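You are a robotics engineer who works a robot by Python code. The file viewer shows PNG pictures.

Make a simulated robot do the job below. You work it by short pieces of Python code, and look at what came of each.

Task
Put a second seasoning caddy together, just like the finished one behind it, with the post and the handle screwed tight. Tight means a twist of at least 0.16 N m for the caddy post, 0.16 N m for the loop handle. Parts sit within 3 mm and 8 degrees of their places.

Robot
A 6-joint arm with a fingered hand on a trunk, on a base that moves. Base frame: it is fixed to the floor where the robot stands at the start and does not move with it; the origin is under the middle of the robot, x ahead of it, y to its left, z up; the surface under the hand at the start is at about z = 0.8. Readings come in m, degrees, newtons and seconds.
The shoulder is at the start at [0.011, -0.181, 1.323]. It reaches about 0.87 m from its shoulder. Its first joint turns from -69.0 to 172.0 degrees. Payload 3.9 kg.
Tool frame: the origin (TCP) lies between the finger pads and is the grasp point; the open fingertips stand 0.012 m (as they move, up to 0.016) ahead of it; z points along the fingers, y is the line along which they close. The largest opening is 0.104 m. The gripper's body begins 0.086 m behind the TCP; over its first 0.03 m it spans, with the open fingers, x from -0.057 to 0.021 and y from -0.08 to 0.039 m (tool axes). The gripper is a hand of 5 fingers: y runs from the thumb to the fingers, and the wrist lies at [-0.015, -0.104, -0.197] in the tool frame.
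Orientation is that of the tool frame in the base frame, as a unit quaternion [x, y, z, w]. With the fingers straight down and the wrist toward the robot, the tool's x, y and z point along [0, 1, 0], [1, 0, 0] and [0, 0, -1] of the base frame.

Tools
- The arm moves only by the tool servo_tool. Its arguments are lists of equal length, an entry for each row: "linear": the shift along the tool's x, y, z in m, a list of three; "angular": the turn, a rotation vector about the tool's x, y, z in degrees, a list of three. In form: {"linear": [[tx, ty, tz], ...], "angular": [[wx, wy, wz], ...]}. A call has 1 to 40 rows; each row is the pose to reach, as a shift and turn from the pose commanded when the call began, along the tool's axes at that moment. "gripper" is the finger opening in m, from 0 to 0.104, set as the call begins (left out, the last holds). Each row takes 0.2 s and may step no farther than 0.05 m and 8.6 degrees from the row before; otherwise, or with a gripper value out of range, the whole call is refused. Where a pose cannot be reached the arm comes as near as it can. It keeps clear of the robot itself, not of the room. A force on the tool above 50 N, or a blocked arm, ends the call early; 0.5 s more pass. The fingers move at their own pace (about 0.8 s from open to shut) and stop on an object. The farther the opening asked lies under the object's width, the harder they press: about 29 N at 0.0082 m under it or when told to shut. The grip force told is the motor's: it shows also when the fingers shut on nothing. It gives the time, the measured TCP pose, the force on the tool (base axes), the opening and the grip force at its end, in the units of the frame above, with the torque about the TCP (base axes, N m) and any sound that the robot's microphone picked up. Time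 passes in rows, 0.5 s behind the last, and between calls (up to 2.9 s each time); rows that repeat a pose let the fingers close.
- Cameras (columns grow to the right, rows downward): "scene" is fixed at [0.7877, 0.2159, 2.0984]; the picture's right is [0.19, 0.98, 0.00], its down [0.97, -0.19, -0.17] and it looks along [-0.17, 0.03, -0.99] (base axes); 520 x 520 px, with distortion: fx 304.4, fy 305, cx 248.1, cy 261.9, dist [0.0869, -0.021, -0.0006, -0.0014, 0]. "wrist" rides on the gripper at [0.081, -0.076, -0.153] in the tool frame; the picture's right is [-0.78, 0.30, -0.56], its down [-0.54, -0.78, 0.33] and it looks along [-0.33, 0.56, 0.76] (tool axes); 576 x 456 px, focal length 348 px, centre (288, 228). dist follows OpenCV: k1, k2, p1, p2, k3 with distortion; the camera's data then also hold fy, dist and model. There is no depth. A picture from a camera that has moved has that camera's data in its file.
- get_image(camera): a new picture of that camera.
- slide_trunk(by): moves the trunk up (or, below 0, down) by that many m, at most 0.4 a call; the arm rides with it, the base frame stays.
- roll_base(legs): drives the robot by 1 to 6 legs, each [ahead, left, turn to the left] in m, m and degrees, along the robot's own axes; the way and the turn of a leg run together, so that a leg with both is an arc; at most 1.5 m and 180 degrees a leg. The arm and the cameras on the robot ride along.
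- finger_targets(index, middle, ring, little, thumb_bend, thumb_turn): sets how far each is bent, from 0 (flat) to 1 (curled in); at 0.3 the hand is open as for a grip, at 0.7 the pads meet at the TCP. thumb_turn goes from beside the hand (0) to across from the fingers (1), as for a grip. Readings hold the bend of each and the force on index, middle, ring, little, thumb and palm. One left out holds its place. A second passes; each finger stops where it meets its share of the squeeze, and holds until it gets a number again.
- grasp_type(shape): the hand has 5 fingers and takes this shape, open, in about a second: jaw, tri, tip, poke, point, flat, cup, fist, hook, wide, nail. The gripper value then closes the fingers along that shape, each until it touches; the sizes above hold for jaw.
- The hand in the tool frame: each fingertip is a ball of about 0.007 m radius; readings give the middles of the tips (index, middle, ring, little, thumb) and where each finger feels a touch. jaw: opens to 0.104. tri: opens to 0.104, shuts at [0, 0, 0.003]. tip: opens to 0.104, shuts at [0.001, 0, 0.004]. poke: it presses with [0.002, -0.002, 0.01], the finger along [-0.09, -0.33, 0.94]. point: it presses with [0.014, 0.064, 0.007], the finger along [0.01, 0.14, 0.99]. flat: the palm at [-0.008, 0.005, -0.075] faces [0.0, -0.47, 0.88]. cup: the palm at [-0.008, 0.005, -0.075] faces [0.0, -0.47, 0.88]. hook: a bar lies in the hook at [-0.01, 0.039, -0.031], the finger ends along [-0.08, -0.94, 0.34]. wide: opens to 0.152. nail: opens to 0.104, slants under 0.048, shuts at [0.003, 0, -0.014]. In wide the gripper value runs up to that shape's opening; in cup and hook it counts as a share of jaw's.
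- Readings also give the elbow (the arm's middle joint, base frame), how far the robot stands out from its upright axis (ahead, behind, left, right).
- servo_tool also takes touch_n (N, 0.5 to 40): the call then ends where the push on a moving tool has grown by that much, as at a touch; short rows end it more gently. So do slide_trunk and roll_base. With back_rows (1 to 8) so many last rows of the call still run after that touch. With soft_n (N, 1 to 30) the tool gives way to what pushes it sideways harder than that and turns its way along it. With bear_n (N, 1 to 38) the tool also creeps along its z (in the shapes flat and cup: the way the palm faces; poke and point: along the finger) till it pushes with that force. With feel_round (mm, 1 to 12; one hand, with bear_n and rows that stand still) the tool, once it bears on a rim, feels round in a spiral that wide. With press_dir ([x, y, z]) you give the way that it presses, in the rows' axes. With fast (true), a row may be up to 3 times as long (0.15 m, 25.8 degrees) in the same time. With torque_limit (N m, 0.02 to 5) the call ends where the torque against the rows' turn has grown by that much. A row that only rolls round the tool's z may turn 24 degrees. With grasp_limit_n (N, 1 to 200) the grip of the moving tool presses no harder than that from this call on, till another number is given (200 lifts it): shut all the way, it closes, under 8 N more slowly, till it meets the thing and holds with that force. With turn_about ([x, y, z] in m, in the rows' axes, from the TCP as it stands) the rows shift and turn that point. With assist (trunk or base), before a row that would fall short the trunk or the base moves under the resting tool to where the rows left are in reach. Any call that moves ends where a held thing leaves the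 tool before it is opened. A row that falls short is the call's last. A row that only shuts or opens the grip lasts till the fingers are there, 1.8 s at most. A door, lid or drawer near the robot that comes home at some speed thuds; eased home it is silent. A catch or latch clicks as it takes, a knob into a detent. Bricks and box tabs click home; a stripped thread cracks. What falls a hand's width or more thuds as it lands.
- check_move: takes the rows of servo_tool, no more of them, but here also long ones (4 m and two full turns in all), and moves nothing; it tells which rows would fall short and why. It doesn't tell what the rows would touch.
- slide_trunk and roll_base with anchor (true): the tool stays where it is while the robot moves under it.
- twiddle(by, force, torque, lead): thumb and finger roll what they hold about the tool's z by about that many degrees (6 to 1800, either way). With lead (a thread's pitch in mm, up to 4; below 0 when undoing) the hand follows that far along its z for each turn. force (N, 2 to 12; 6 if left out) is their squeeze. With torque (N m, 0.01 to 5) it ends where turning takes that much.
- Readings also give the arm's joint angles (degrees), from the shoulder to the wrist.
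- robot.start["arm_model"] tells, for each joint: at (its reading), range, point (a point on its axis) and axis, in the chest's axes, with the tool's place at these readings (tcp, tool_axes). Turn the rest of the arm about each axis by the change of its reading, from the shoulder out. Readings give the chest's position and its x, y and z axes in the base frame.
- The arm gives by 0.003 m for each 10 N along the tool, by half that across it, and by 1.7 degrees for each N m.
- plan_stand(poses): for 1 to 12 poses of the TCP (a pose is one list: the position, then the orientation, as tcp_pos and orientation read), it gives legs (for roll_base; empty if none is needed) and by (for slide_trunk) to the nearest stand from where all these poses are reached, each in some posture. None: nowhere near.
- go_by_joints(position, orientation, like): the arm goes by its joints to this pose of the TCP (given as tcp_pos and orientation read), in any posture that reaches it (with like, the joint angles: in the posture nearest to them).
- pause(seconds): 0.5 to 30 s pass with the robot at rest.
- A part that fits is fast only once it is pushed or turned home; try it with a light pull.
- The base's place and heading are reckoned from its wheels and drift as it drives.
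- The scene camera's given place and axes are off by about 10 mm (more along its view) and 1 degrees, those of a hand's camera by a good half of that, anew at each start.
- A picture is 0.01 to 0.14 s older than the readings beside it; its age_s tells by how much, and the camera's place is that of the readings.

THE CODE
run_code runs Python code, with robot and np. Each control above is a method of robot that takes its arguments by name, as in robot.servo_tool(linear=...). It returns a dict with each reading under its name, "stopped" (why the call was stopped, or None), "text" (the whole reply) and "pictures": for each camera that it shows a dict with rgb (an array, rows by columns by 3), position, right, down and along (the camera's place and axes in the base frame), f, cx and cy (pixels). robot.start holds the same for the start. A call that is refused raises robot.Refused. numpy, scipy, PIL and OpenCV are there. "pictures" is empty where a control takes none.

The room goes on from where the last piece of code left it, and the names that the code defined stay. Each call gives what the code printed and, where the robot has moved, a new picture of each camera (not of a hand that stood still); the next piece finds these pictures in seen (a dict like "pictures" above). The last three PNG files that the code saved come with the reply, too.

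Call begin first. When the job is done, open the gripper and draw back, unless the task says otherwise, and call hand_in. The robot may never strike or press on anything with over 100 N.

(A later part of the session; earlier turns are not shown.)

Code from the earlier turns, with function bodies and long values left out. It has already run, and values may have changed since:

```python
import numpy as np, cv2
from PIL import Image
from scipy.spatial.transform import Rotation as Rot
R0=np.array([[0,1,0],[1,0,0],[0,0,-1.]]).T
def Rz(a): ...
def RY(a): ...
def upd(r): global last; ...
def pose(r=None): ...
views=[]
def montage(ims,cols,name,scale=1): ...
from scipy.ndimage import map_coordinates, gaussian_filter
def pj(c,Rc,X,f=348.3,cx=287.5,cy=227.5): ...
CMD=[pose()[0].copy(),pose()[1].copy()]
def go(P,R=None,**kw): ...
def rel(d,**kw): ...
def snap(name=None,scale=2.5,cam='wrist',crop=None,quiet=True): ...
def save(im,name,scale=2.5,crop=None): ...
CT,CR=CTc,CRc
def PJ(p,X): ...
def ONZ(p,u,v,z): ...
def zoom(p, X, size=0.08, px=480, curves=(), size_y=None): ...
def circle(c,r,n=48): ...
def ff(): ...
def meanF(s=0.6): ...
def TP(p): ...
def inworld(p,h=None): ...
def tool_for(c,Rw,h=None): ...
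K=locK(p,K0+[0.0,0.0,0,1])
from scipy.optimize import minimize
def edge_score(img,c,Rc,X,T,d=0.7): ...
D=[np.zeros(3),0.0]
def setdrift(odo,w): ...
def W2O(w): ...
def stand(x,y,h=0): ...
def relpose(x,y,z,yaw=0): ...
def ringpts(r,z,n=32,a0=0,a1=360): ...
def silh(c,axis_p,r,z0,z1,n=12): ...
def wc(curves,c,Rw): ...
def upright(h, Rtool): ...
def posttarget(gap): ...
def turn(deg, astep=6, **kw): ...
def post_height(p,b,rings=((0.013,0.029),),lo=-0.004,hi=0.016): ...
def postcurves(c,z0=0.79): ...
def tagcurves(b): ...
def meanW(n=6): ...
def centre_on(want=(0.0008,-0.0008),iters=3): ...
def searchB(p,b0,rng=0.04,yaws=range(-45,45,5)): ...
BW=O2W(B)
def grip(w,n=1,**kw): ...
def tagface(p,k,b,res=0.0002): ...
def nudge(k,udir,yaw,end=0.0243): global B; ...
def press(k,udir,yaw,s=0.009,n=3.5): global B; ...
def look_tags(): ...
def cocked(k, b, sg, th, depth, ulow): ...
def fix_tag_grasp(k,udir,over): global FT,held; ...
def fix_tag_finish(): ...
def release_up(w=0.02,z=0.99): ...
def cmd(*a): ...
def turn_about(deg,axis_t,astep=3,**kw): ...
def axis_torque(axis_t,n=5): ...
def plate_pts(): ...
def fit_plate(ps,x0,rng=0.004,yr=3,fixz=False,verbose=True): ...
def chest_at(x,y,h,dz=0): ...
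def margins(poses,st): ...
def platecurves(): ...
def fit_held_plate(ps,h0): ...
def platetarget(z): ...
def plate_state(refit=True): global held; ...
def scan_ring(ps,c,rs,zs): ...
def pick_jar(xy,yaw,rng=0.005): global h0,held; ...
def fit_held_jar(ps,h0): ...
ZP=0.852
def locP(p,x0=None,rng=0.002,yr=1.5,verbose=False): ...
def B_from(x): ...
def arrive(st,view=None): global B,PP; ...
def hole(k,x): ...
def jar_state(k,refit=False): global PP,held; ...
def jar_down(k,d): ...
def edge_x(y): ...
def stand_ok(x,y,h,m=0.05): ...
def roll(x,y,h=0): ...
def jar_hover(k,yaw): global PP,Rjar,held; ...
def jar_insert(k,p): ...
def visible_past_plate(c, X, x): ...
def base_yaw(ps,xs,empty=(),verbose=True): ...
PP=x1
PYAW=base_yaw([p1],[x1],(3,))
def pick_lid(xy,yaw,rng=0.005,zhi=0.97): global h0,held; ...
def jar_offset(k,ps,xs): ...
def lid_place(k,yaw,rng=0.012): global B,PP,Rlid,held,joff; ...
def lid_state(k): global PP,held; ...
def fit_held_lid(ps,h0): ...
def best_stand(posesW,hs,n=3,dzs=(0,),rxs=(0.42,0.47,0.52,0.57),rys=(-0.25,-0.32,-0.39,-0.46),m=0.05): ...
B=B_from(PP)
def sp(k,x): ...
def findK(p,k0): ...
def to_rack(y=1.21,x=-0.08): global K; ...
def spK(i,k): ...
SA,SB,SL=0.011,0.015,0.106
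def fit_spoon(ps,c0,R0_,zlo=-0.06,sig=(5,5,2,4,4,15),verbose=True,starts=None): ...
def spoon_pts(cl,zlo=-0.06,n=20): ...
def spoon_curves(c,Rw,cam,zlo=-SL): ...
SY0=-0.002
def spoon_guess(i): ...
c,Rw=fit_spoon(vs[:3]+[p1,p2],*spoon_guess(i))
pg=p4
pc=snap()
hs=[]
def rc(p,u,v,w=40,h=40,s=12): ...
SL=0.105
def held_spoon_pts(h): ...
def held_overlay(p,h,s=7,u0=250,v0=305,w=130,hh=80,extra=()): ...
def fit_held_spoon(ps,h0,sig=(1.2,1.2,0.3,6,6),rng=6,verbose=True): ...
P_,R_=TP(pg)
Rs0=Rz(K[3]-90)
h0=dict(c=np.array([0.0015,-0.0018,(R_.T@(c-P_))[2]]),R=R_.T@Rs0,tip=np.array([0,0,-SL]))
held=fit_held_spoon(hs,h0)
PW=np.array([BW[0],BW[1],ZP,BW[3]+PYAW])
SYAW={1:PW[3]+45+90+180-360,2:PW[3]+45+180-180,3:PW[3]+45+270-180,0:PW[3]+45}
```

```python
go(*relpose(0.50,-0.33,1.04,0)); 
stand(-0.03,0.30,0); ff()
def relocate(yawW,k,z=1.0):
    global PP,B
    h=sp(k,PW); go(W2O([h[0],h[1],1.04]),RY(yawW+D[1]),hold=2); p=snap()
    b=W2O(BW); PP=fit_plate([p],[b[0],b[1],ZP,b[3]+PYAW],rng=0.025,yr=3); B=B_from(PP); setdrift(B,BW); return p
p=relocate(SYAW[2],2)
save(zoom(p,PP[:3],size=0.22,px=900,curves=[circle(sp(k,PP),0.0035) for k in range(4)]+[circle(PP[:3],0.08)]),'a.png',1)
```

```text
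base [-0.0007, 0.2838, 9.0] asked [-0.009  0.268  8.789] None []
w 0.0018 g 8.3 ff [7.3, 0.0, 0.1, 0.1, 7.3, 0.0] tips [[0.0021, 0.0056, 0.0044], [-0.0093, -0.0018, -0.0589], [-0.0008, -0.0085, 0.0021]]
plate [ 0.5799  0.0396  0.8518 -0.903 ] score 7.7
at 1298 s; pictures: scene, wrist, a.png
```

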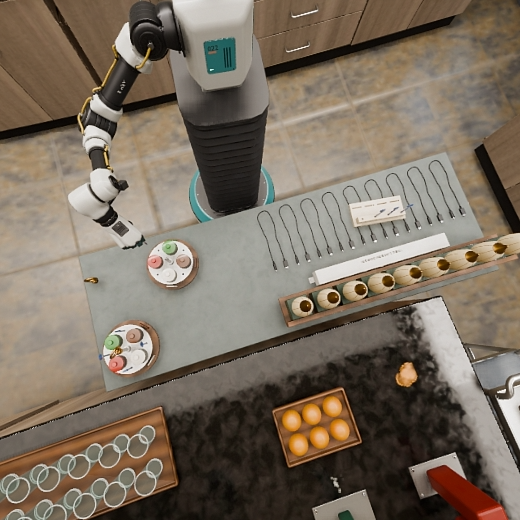

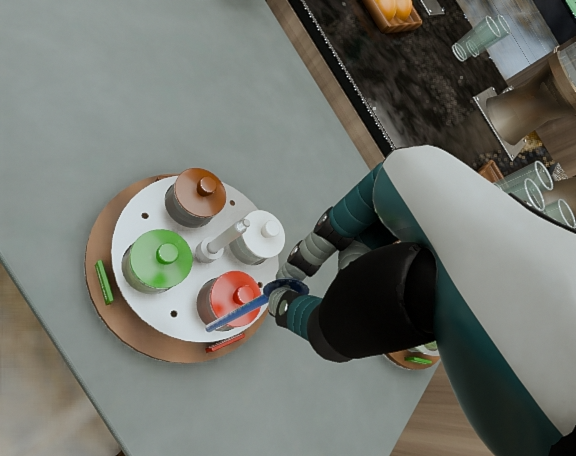

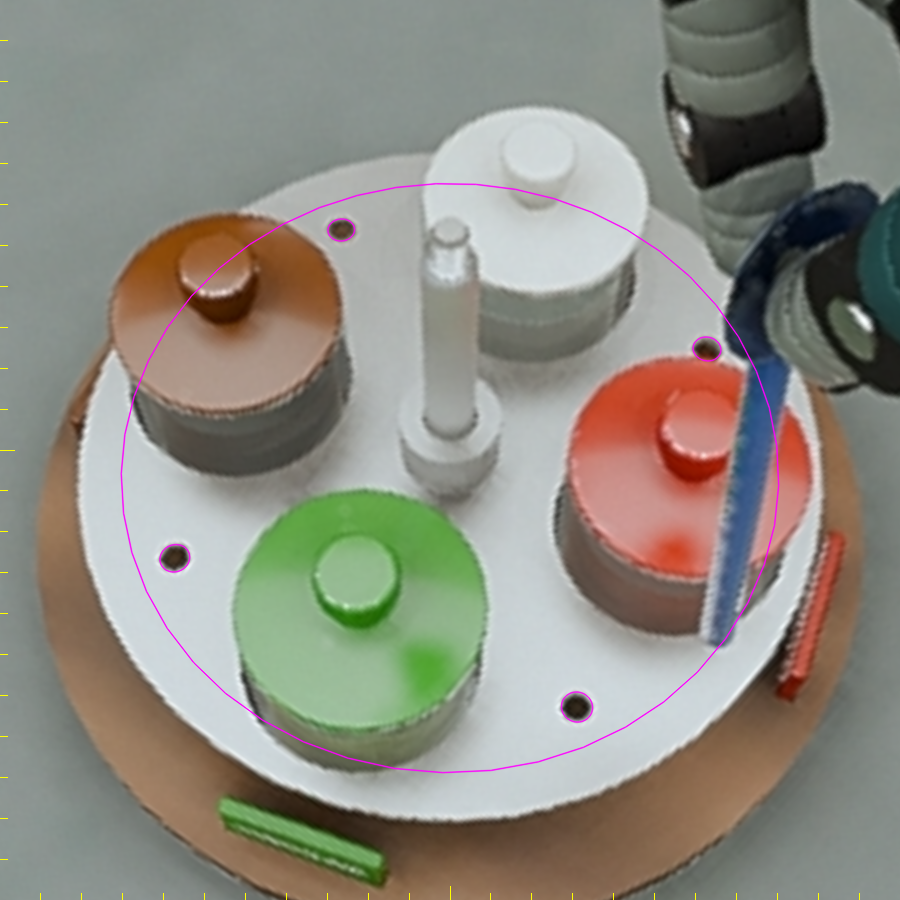

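```python
def tip_over(X,z=None,uv=(207,326)):
    # shift the tool sideways so that pixel uv sees the point X
    p=snap(); Y=ONZ(p,uv[0],uv[1],X[2]); d=np.array(X)-Y; go(CMD[0]+[d[0],d[1],0],hold=2); return snap()
hs=[p]
hs.append(tip_over(hole(2,PP)*[1,1,0]+Rz(PP[3]+180)@[0.012,0,0]+[0,0,0.886]))
hs.append(tip_over(np.array([PP[0]-0.09,PP[1]-0.12,0.798])))
hs.append(tip_over(np.array([PP[0]-0.09,PP[1]-0.14,0.798])))
def rcg(p,u,v,w=24,h=20,s=24):
    im=rc(p,u,v,w,h,s)
    for x in range(u-w//2,u+w//2):
        if x%2==0: xx=int((x-(u-w//2)+0.5)*s); cv2.line(im,(xx,0),(xx,8),(255,255,0),1); cv2.putText(im,str(x%100),(xx-8,22),0,0.4,(255,255,0),1)
    for y in range(v-h//2,v+h//2):
        if y%2==0: yy=int((y-(v-h//2)+0.5)*s); cv2.line(im,(0,yy),(8,yy),(255,255,0),1); cv2.putText(im,str(y%100),(10,yy+4),0,0.4,(255,255,0),1)
    return im
montage([rcg(q,212,324) for q in hs],2,'a.png')
```

```text
CHECK would fall short: row 3 (row 3: the arm can't take that pose from this posture; short by 0.047 m and 0.0 degrees; the last pose is in reach with the trunk moved by -0.35 m; with assist the robot looks for a place from which the rows are in reach)
Traceback (most recent call last):
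  File "code150", line 6, in <module>
    hs.append(tip_over(np.array([PP[0]-0.09,PP[1]-0.12,0.798])))
              ~~~~~~~~^^^^^^^^^^^^^^^^^^^^^^^^^^^^^^^^^^^^^^^^^
  File "code150", line 3, in tip_over
    p=snap(); Y=ONZ(p,uv[0],uv[1],X[2]); d=np.array(X)-Y; go(CMD[0]+[d[0],d[1],0],hold=2); return snap()
                                                          ~~^^^^^^^^^^^^^^^^^^^^^^^^^^^^^
  File "code14", line 24, in go
    def go(P,R=None,**kw): return path([(P,R)],**kw)
                                  ~~~~^^^^^^^^^^^^^^
  File "code47", line 10, in path
    if chk and not check(poses): raise NoReach()
                                 ^^^^^^^^^^^^^^^
NoReach
at 1300 s; pictures: scene, wrist
```

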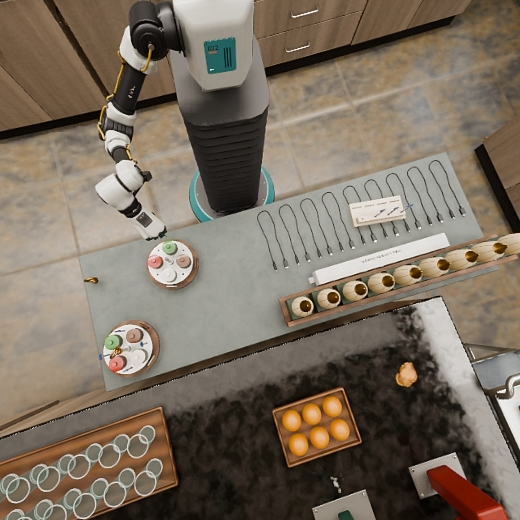

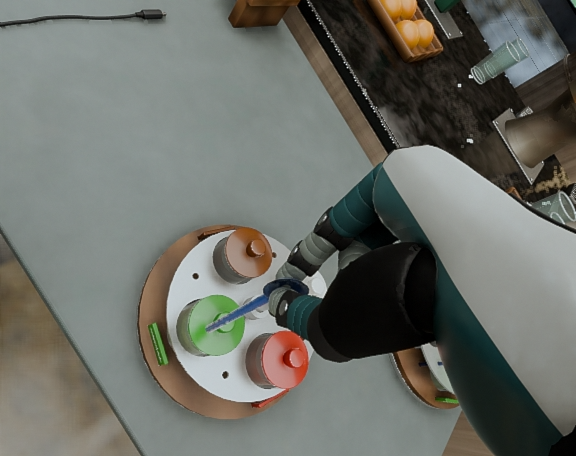

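```python
h2=sp(2,PP)
go([h2[0]+0.03,h2[1]-0.06,1.04],hold=2); hs.append(snap())
go([h2[0]+0.03,h2[1]-0.08,1.04],hold=2); hs.append(snap())
def rcg(p,u,v,w=24,h=20,s=24):
    im=rc(p,u,v,w,h,s)
    for x in range(u-w//2,u+w//2):
        if x%2==0: xx=int((x-(u-w//2)+0.5)*s); cv2.line(im,(xx,0),(xx,8),(255,255,0),1); cv2.putText(im,str(x%100),(xx-8,22),0,0.4,(255,255,0),1)
    for y in range(v-h//2,v+h//2):
        if y%2==0: yy=int((y-(v-h//2)+0.5)*s); cv2.line(im,(0,yy),(8,yy),(255,255,0),1); cv2.putText(im,str(y%100),(10,yy+4),0,0.4,(255,255,0),1)
    return im
montage([rcg(q,212,324) for q in hs],2,'a.png')
```

```text
at 1302 s; pictures: scene, wrist, a.png
```

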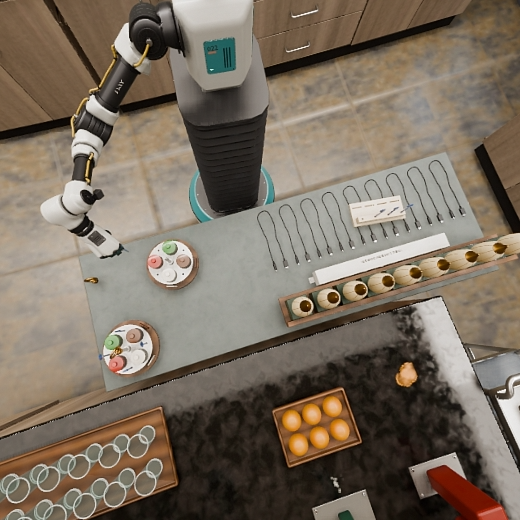

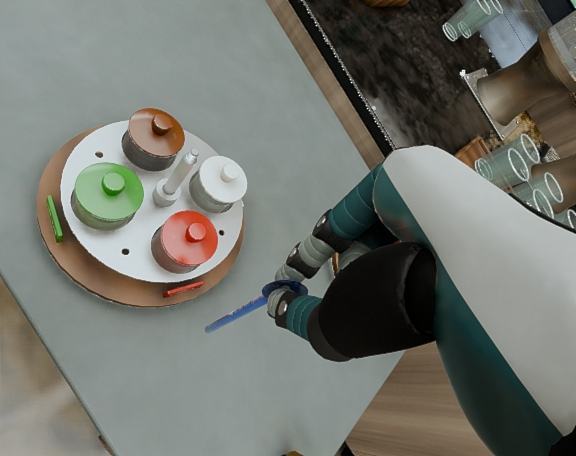

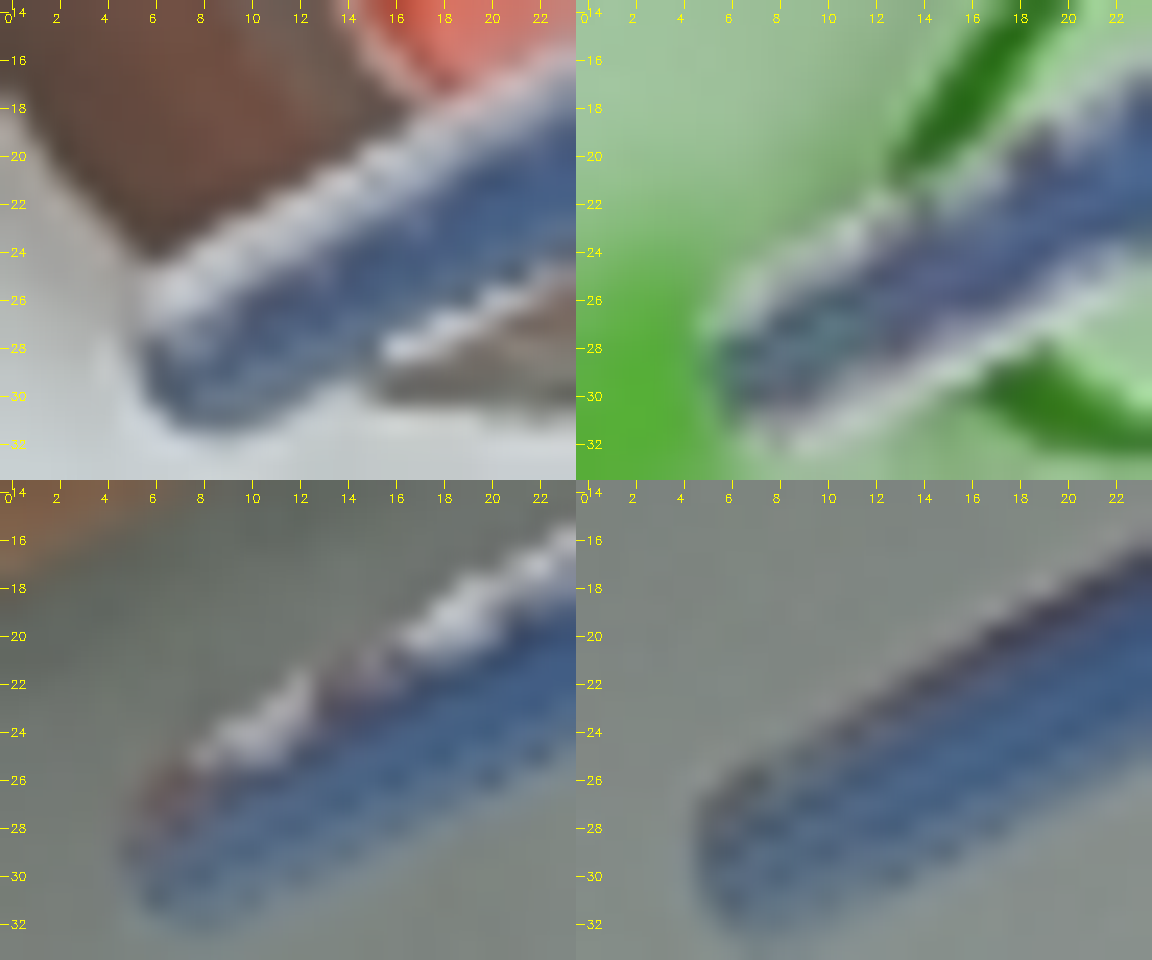

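```python
def tip_from_px(uv,c,L=None):
    L=L or SL; d=CR@np.array([(uv[0]-288)/348.3,(uv[1]-228)/348.3,1]); d/=np.linalg.norm(d); o=CT-c; b=o@d; t=-b+np.sqrt(b*b-o@o+L*L); return CT+t*d
cS=np.array([0.001,-0.0015,0.003])
for uv in ((207.1,325.5),(208.2,327.8),(207.8,328.9)): print(tip_from_px(uv,cS))
qs=[]
for j in range(4):
    upd(robot.pause(seconds=3)); qs.append(snap())
montage([rcg(q,212,324) for q in qs],2,'a.png'); ff()
montage([rc(q,285,295,70,60,10) for q in (pc,qs[-1])],2,'b.png')
```

```text
[ 0.0008 -0.009   0.1077]
[-0.0007 -0.0101  0.1076]
[-0.0007 -0.011   0.1076]
w 0.0007 g 7.9 ff [7.4, 0.0, 0.1, 0.0, 7.4, 0.0] tips [[0.0033, 0.0052, 0.0052], [-0.0093, -0.0018, -0.0589], [0.0013, -0.0091, 0.0018]]
at 1314 s; pictures: scene, wrist, a.png, b.png
```

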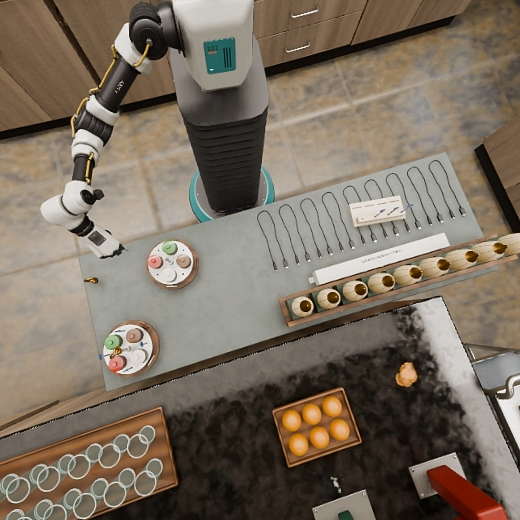

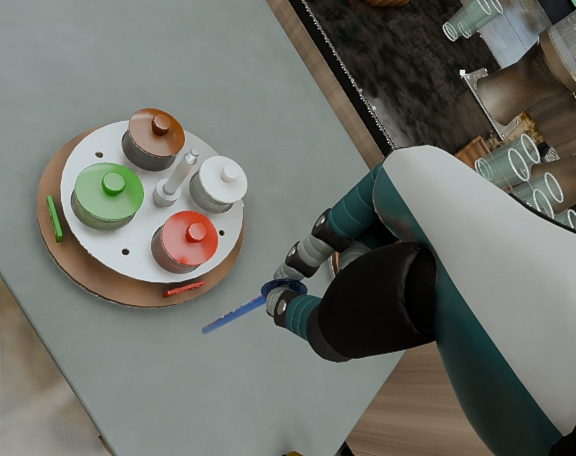

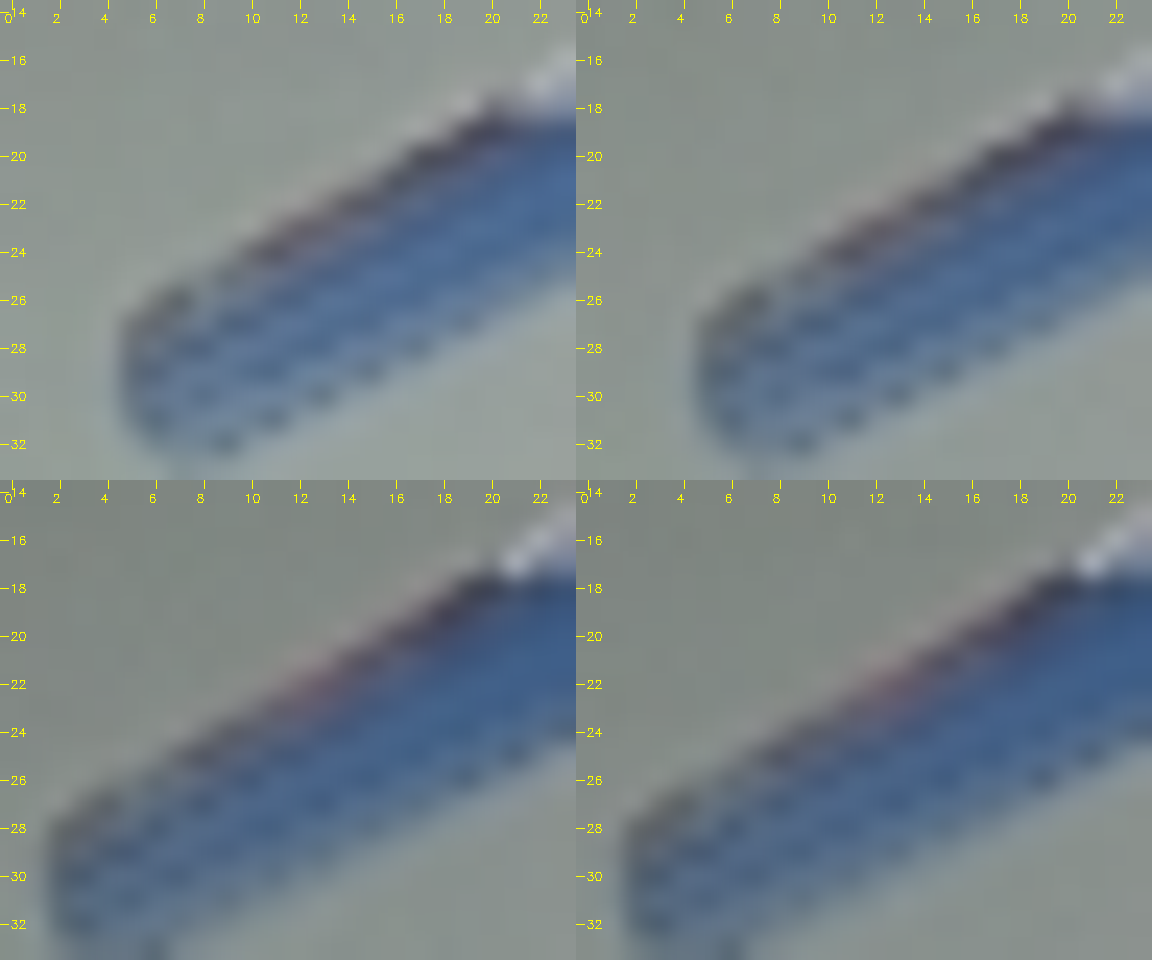

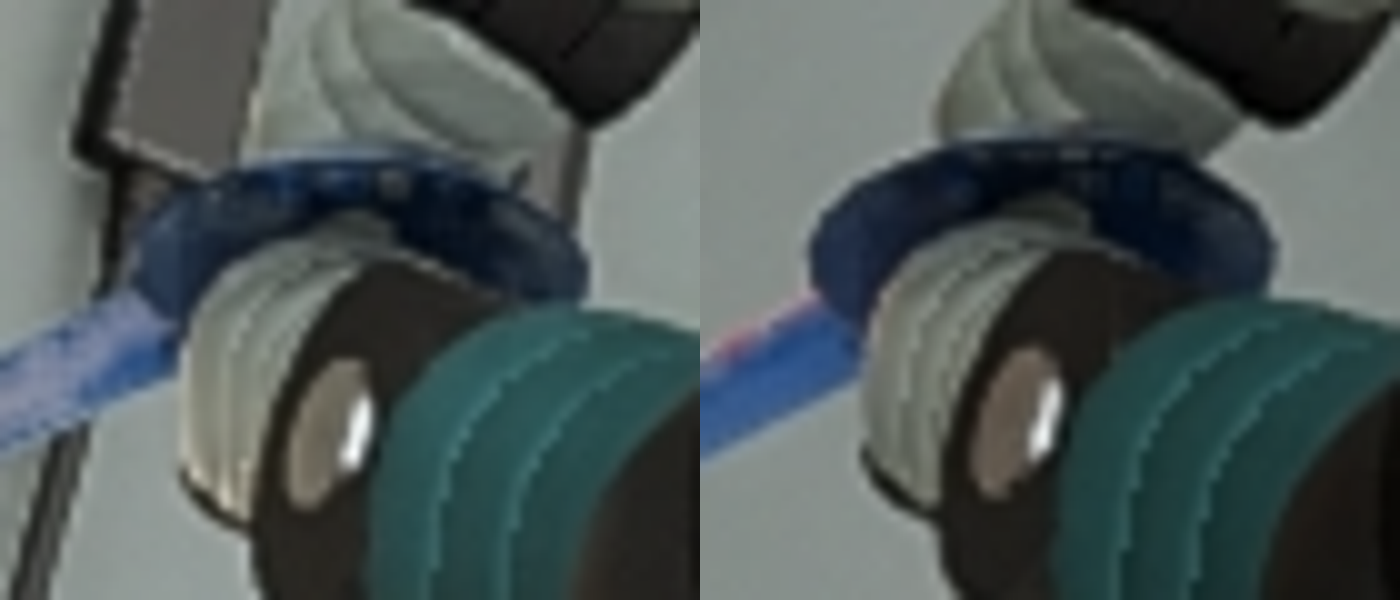

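```python
def tip_from_px(uv,c,L=None):
    L=L or SL; d=CR@np.array([(uv[0]-287.5)/348.3,(uv[1]-227.5)/348.3,1]); d/=np.linalg.norm(d); o=CT-c; b=o@d; t=-b+np.sqrt(b*b-o@o+L*L); return CT+t*d
def set_held(uv,c,sg=1):
    global held
    c=np.array(c,float); t=tip_from_px(uv,c); z=(c-t)/np.linalg.norm(c-t); y=np.array([0,sg*1.,0]); y-=z*(y@z); y/=np.linalg.norm(y)
    held=dict(c=c,R=np.stack([np.cross(y,z),y,z],1),tip=np.array([0,0,-SL])); print('tip in tool',t); return held
q=snap(); set_held((204.7,329.7),[0.0015,-0.001,0.003])
def spoon_pose(k,PPx,dz):
    # spoon upright, hollow outward, tip dz above the plate top
    return sp(k,PPx)+[0,0,SL+dz],Rz(PPx[3]+45+90*k+90)
ov=held_overlay(q,held)
c_,Rw=spoon_pose(2,PP,0.07); Pt,Rt=tool_for(c_,Rw); print(Pt,Rot.from_matrix(Rt@R0.T).as_euler('xyz',degrees=True))
go([Pt[0],Pt[1],1.04],Rt,hold=1)
c_,Rw=spoon_pose(2,PP,0.012); Pt,Rt=tool_for(c_,Rw); go(Pt,Rt,hold=3,touch_n=2)
p=snap(); PP=locP(p,verbose=True)
montage([ov,held_overlay(p,held,extra=[circle(sp(2,PP),0.003)])],1,'a.png')
```

```text
tip in tool [ 0.0008 -0.0127  0.1073]
[ 0.5304 -0.0104  1.0299] [ 0.3977 -6.4203 44.097 ]
plate [ 0.5809  0.0393  0.8528 -0.9839] score 6.9
at 1319 s; pictures: scene, wrist, a.png
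```

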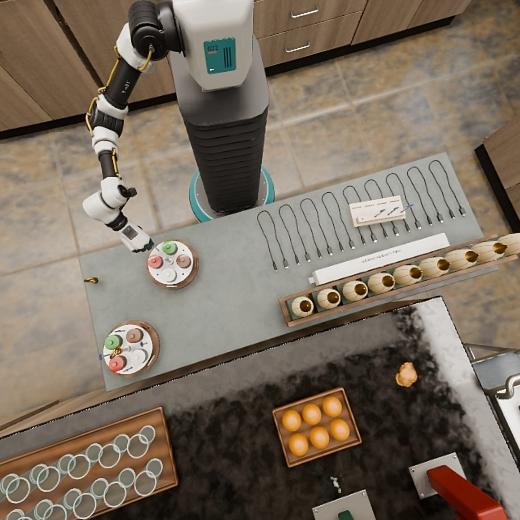

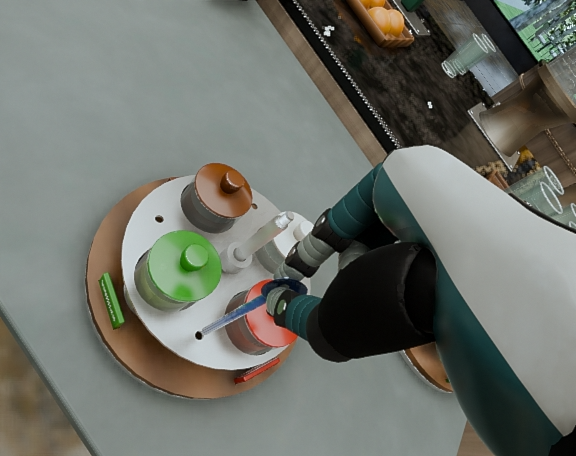

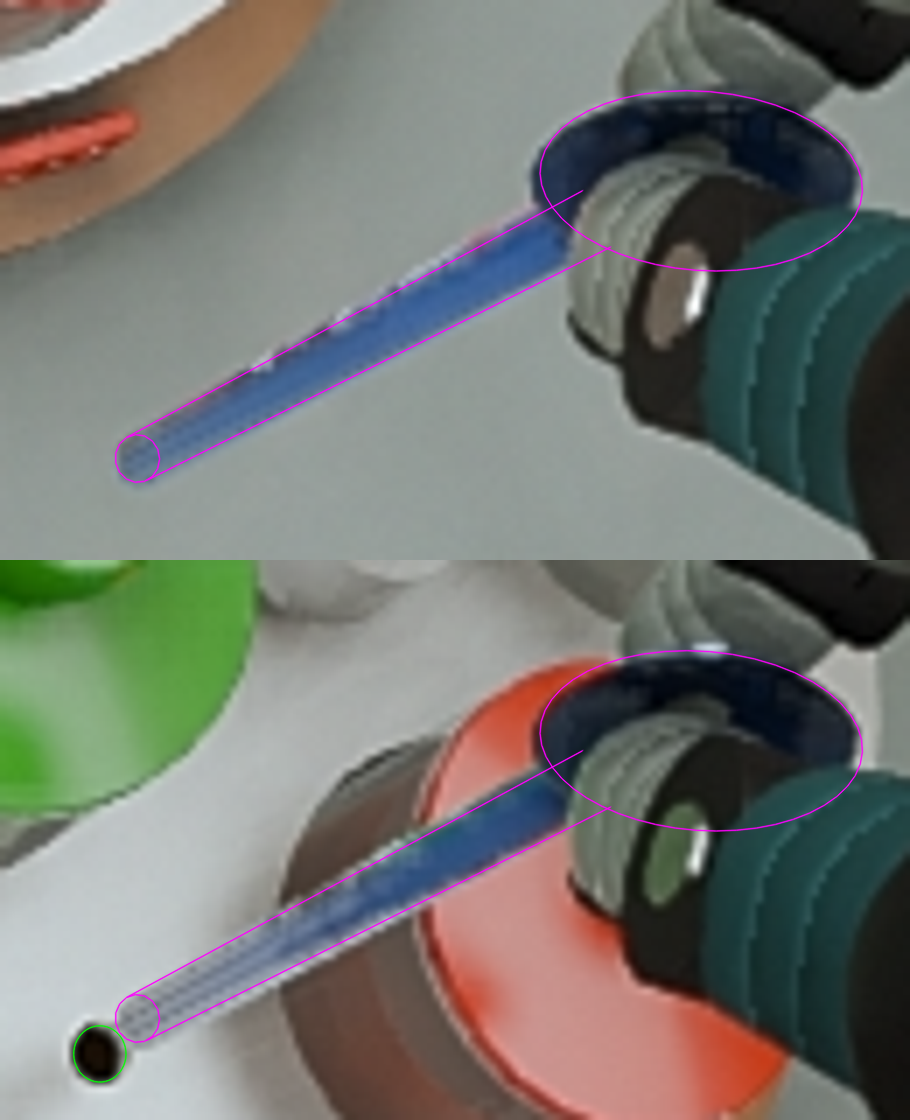

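```python
def hole_px(p,X):
    u,v=PJ(p,X)[0]; ui,vi=int(round(u)),int(round(v)); w=7
    g=p['rgb'][vi-w:vi+w+1,ui-w:ui+w+1].astype(float).mean(2); yy,xx=np.mgrid[vi-w:vi+w+1,ui-w:ui+w+1]
    lo=np.sort(g.ravel())[:8].mean(); hi=np.median(g); m=np.clip((lo+0.75*(hi-lo)-g)/(0.5*(hi-lo)),0,1)*(np.hypot(xx-u,yy-v)<6.5)
    return np.array([(m*xx).sum(),(m*yy).sum()])/m.sum(),m.sum()
def tip_err(p,k):
    Pp=locP(p); X=sp(k,Pp); uv,a=hole_px(p,X); H=ONZ(p,uv[0],uv[1],Pp[2]); c,Rw=inworld(p); t=c+Rw@held['tip']
    return H-t,H,Pp,a,Rw[:,2]
for it in range(4):
    p=snap(); e,H,Pp,a,ax=tip_err(p,2); print((e*1e3).round(2),H,sp(2,Pp),round(a,1),ax)
    if np.linalg.norm(e[:2])<0.00025: break
    go(CMD[0]+0.7*e*[1,1,0],hold=3,alpha=0,chk=False)
F0=meanF(1.0); print(F0)
def down(d,n=3):
    r=go(CMD[0]-[0,0,d],hold=n,alpha=0,chk=False,step=0.003); return np.array(r['mean force'])-F0
ims=[]
print(down(0.007)); p=snap(); ims.append(held_overlay(p,held,s=14,u0=208,v0=328,w=36,hh=30)); ims.append(rc(p,208,328,36,30,14))
c,Rw=inworld(p); print(c+Rw@held['tip'],H)
montage(ims,2,'a.png')
```

```text
[ -0.69  -1.5  -11.82] [ 0.5295 -0.01    0.8528] [ 0.5299 -0.0101  0.8528] 45.0 [ 0.0009 -0.0024  1.    ]
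[  0.1    0.13 -11.86] [ 0.5293 -0.01    0.8519] [ 0.5298 -0.0101  0.8519] 44.5 [-0.     -0.0021  1.    ]
[ 0.   -0.05  0.08]
[ 0.25  0.26 -0.19]
[ 0.5287 -0.0106  0.8568] [ 0.5293 -0.01    0.8519]
at 1322 s; pictures: scene, wrist, a.png
```

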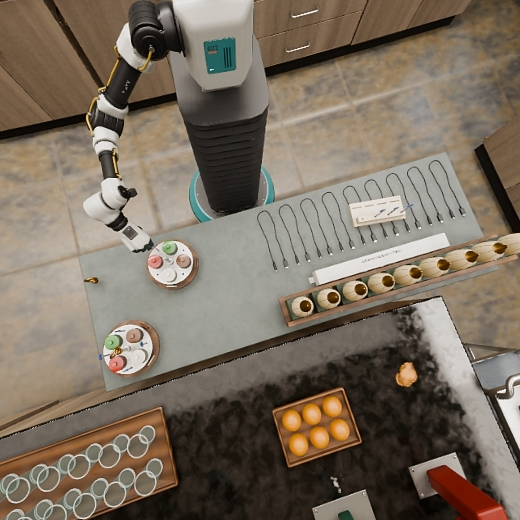

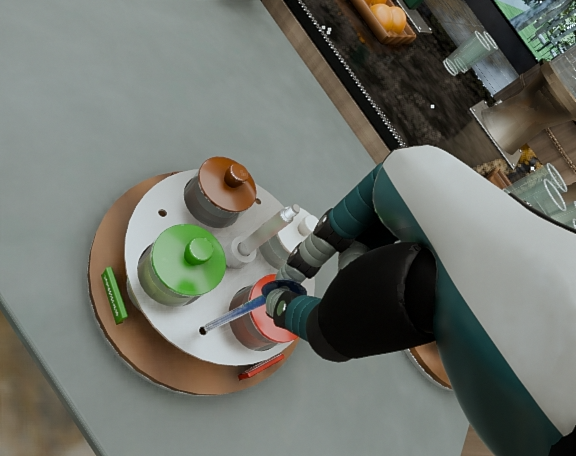

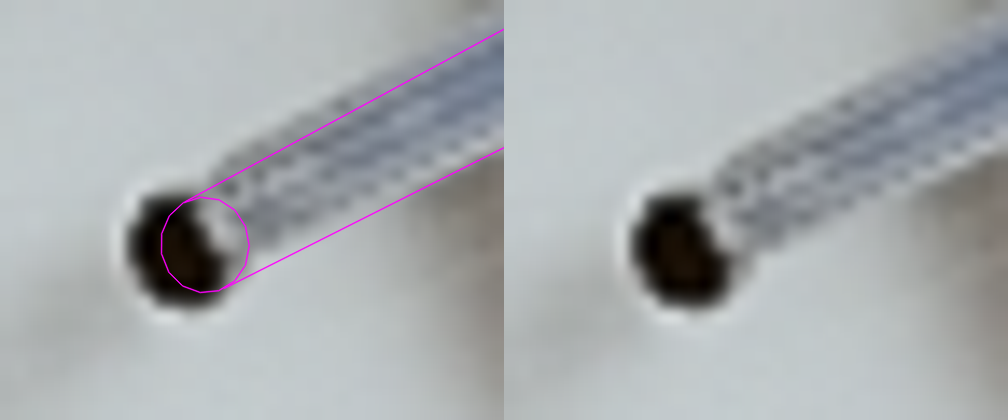

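```python
from scipy.optimize import least_squares
RH=0.00295
def fit_tip_hole(p,X,uv0,ret=False):
    hu=PJ(p,X)[0]; ring=PJ(p,circle(X,RH,33)[:-1])-hu; Ci=np.linalg.inv(2*np.cov(ring.T,bias=True)); rpx=np.sqrt(np.trace(np.linalg.inv(Ci))/2)
    ui,vi=int(round(hu[0]))+3,int(round(hu[1]))-2; w=11
    g=p['rgb'][vi-w:vi+w+1,ui-w:ui+w+1].astype(float).mean(2); yy,xx=np.mgrid[vi-w:vi+w+1,ui-w:ui+w+1].astype(float)
    bg=np.percentile(g,70); obs=np.clip((bg-g)/(bg-15),-0.05,1)
    cu=pj(CT,CR,held['c'][None])[0]; rs=0.0025*rpx/RH*1.02
    sm=lambda d:1/(1+np.exp(np.clip(d/0.3,-30,30)))
    def model(x):
        dx=xx-hu[0]-x[2];dy=yy-hu[1]-x[3]; q=np.sqrt(Ci[0,0]*dx*dx+2*Ci[0,1]*dx*dy+Ci[1,1]*dy*dy); hol=sm((q-1)*rpx)
        a=cu-x[:2]; a/=np.linalg.norm(a); ex=xx-x[0];ey=yy-x[1]; s=np.maximum(ex*a[0]+ey*a[1],0); dd=np.hypot(ex-s*a[0],ey-s*a[1]); st=sm(dd-rs*(1+s*0.0045))
        return hol*(1-st)+x[4]*st
    def res(x): return np.r_[(model(x)-obs).ravel(),x[2]*0.5,x[3]*0.5,(x[4]-0.2)*2,(x[:2]-uv0)*0.02]
    best=min([least_squares(res,np.r_[np.array(uv0)+d,0,0,0.2]) for d in ([0,0],[2,-2],[-2,2],[2,2],[-2,-2])],key=lambda s:s.cost); x=best.x
    if ret: return x,best.cost,obs,model(x)
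    return x[:2],hu+x[2:4],best.cost
p=snap(); Pp=locP(p); X=sp(2,Pp)
x,cst,obs,mod=fit_tip_hole(p,X,np.array([206.,328]),True); print(x,cst,Pp)
save((np.clip(np.hstack([obs,mod]),0,1)*255).astype(np.uint8),'a.png',20)
```

```text
[206.5833 327.3532  -0.793    0.093    0.3157] 1.1108221626147172 [ 0.5807  0.0392  0.852  -0.7782]
at 1322 s; pictures: a.png
```

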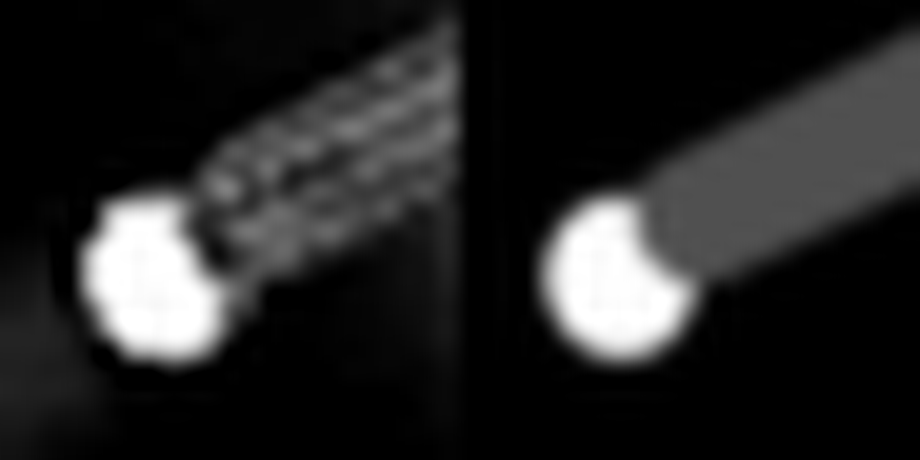

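```python
TUV=[x[:2].copy()]
def measure(k):
    p=snap(); Pp=locP(p); Pp[2]=0.5*(Pp[2]+0.8523); X=sp(k,Pp); uv,hu,cst=fit_tip_hole(p,X,TUV[0]); TUV[0]=uv
    H=ONZ(p,hu[0],hu[1],Pp[2]); P,R=TP(p); t=P+R@tip_from_px(uv,held['c']); e=H-t; c=P+R@held['c']
    print('  uv',uv.round(2),'hole',hu.round(2),'cost %.1f'%cst,'err',(e*1e3).round(2),'top off',((c-H)[:2]*1e3).round(1),'z %.4f'%P[2]); p['H']=H
    return e,p
def align(k,iters=4,tol=0.0003):
    for it in range(iters):
        e,p=measure(k)
        if np.linalg.norm(e[:2])<tol or it==iters-1: break
        go(CMD[0]+0.75*np.clip(e,-0.004,0.004)*[1,1,0],hold=3,alpha=0,chk=False)
    return e,p
ims=[]
e,p=align(2); ims.append(rc(p,208,328,36,30,10))
print(down(max(0,-e[2]-0.0025))); e,p=align(2); ims.append(rc(p,208,328,36,30,10))
for j in range(7):
    F=down(0.001); p=snap(); ims.append(rc(p,208,328,36,30,10)); print(j,F.round(2),pose()[0])
    if F[2]>0.7: break
montage(ims,4,'a.png')
```

```text
uv [206.57 327.36] hole [202.54 330.36] cost 1.1 err [-1.59 -0.71 -4.65] top off [-0.4 -0.6] z 0.9648
  uv [206.84 326.91] hole [203.94 328.48] cost 0.9 err [-0.35 -0.04 -4.66] top off [-2.  -1.4] z 0.9651
  uv [207.37 326.63] hole [204.02 328.39] cost 1.0 err [-0.74 -0.06 -4.64] top off [-2.1 -1.5] z 0.9651
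  uv [207.53 326.34] hole [204.25 328.3 ] cost 1.0 err [-0.58 -0.19 -4.98] top off [-2.4 -1.5] z 0.9655
[ 0.06  0.35 -0.29]
  uv [207.58 326.35] hole [206.17 327.22] cost 1.4 err [-0.41 -0.12 -1.81] top off [-2.6 -1.6] z 0.9620
  uv [207.72 326.25] hole [206.32 327.15] cost 1.3 err [-0.19 -0.11 -2.25] top off [-3.  -1.7] z 0.9624
0 [-0.01 -0.2   0.23] [ 0.5282 -0.0117  0.962 ]
1 [ 0.25  0.1  -0.27] [ 0.5283 -0.0108  0.9617]
2 [-0.15  0.15 -0.5 ] [ 0.5266 -0.0115  0.9596]
3 [-0.32  0.55 -0.45] [ 0.5287 -0.0111  0.9577]
4 [ 0.37 -0.04 -0.44] [ 0.5281 -0.0113  0.9569]
5 [-0.09 -0.06 -0.26] [ 0.5276 -0.01    0.9556]
6 [-0.11  0.22 -0.1 ] [ 0.5281 -0.0115  0.9556]
at 1333 s; pictures: scene, wrist, a.png
```

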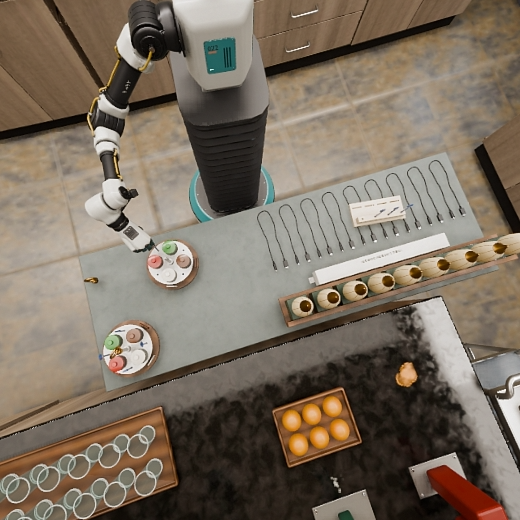

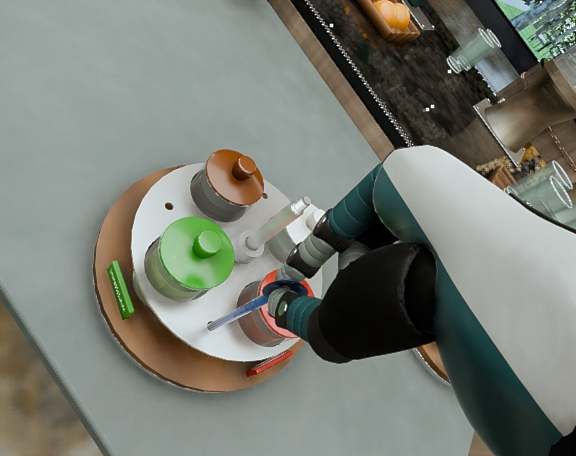

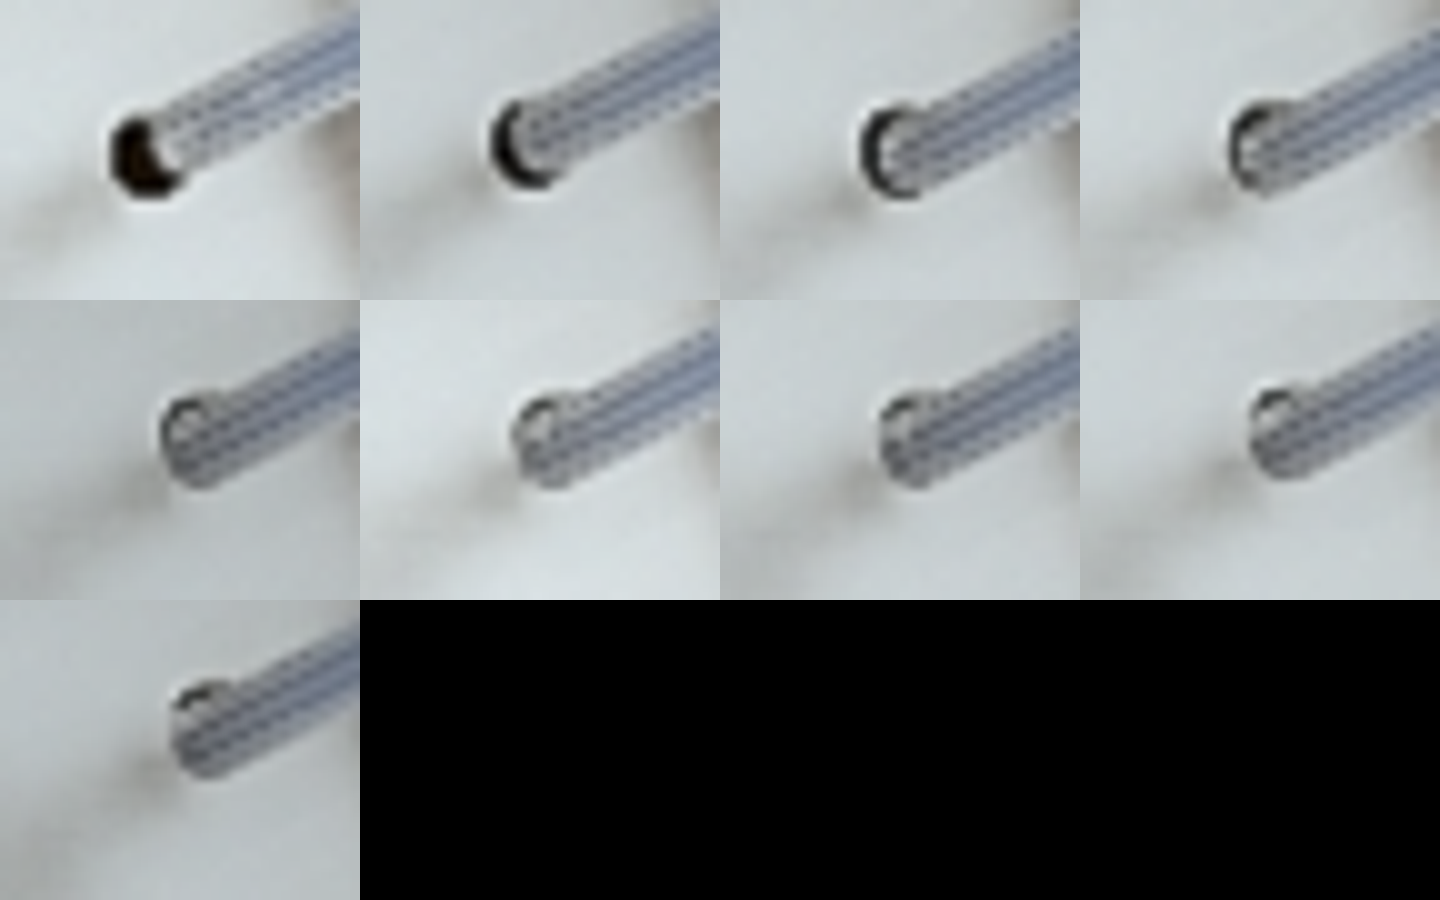

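```python
def tipview(p,k,s=20,off=np.array([-0.7,0.0])):
    Pp=locP(p); X=sp(k,Pp); u,v=PJ(p,X)[0]; u0,v0=int(round(u))+2,int(round(v))-1; w=22
    im=rc(p,u0,v0,w,w,s); raw=im.copy(); uv=PJ(p,circle(X,RH))+off; q=(uv-[u0-w//2,v0-w//2]+0.5)*s-0.5
    cv2.polylines(im,[(q*16).round().astype(np.int32)],False,(0,255,0),1,cv2.LINE_AA,4); return im
ps_=views[-7:]
montage([tipview(q,2) for q in ps_[1::2]+[ps_[-1]]],4,'a.png')
montage([rc(q,285,295,70,60,10) for q in (ps_[0],ps_[-1])],2,'b.png'); ff()
```

```text
w 0.0009 g 8.1 ff [7.1, 0.1, 0.0, 0.0, 7.0, 0.1] tips [[0.0023, 0.006, 0.0044], [-0.0093, -0.0018, -0.0589], [-0.0001, -0.0091, 0.0021]]
at 1333 s; pictures: a.png, b.png
```

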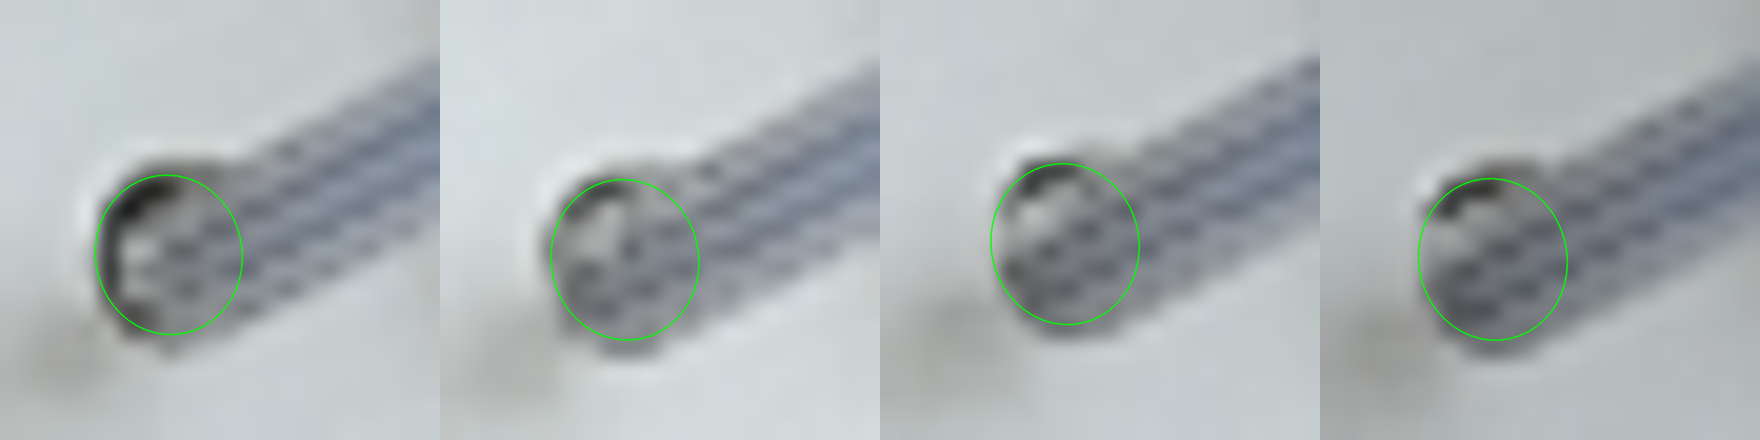

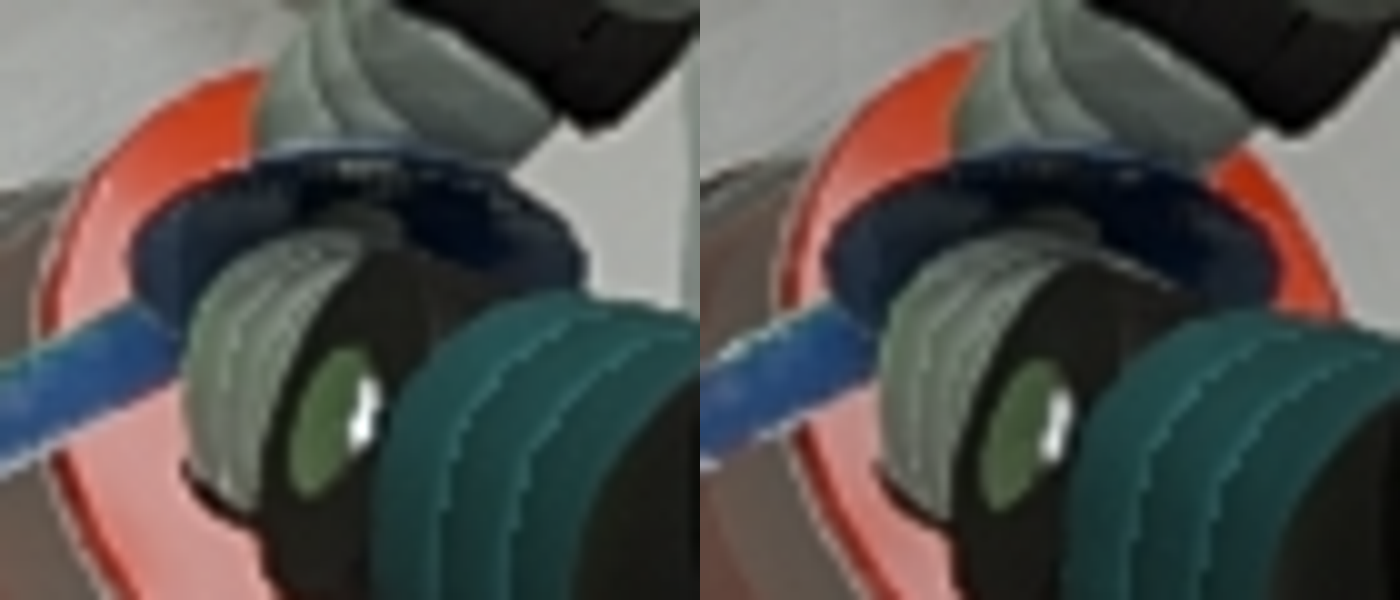

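```python
held['c']=np.array([0.001,-0.0012,0.003])
def top_off(k):
    p=snap(); Pp=locP(p); H=sp(k,Pp); P,R=TP(p); c=P+R@held['c']; return c-H,p
def sink(k,ims=None):
    for depth in (0.010,0.018,0.026,0.030):
        o,p=top_off(k); d=np.array([-0.8*o[0],-0.8*o[1],min(0,SL-depth-o[2])]); r=go(CMD[0]+d,hold=3,alpha=0,chk=False,step=0.003,touch_n=2.5); F=np.array(r.get('mean force',r['contact_force']))-F0
        print('off',(o*1e3).round(1),'->depth',depth,F.round(2))
        if r['stopped'] or F[2]>0.9: return False
    return True
def seat(k,maxd=0.05,st=0.0012):
    while True:
        o,p=top_off(k); dep=SL-o[2]
        if dep>maxd: return dep,False
        F=down(st); print('off',(o[:2]*1e3).round(1),'depth before %.1f'%(dep*1e3),F.round(2))
        if F[2]>0.8:
            o,p=top_off(k); return SL-o[2],True
if sink(2): print(seat(2))
p=snap(); save(zoom(p,sp(2,PP)+[0,0,0.02],size=0.12,px=800),'a.png',1); ff()
```

```text
off [ -3.   -1.8 100. ] ->depth 0.01 [0.05 0.   0.17]
off [-1.4  0.4 95.3] ->depth 0.018 [ 0.39  0.2  -0.12]
off [-0.3 -0.5 86.8] ->depth 0.026 [-0.07 -0.16 -0.4 ]
off [-0.3 -0.1 79.1] ->depth 0.03 [ 0.1   0.1  -0.52]
off [ 0.8 -0.3] depth before 30.5 [0.05 0.13 0.02]
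off [1.2 0.7] depth before 31.6 [-0.12  0.07 -0.02]
off [0.5 0.7] depth before 32.5 [-0.18 -0.17  0.12]
off [0.9 0.6] depth before 33.9 [-0.16 -0.03 -0.47]
off [0.7 0.7] depth before 35.9 [ 0.18 -0.12  0.1 ]
off [1.2 0.7] depth before 37.7 [-0.07  0.24 -0.41]
off [0.7 0.6] depth before 37.6 [-0.04  0.17 -0.42]
off [1.1 0.8] depth before 38.4 [ 0.33  0.14 -0.66]
off [0.4 1. ] depth before 40.0 [ 0.38 -0.36 -0.18]
off [1.  0.7] depth before 41.7 [0.01 0.04 0.27]
off [1.2 0.8] depth before 42.2 [0.17 0.24 2.77]
(np.float64(0.042807687778328454), True)
w 0.0011 g 8.2 ff [8.4, 0.1, 0.1, 0.0, 8.4, 0.1] tips [[0.0023, 0.006, 0.0044], [-0.0093, -0.0018, -0.0589], [0.0014, -0.0089, 0.0025]]
at 1348 s; pictures: scene, wrist, a.png
```

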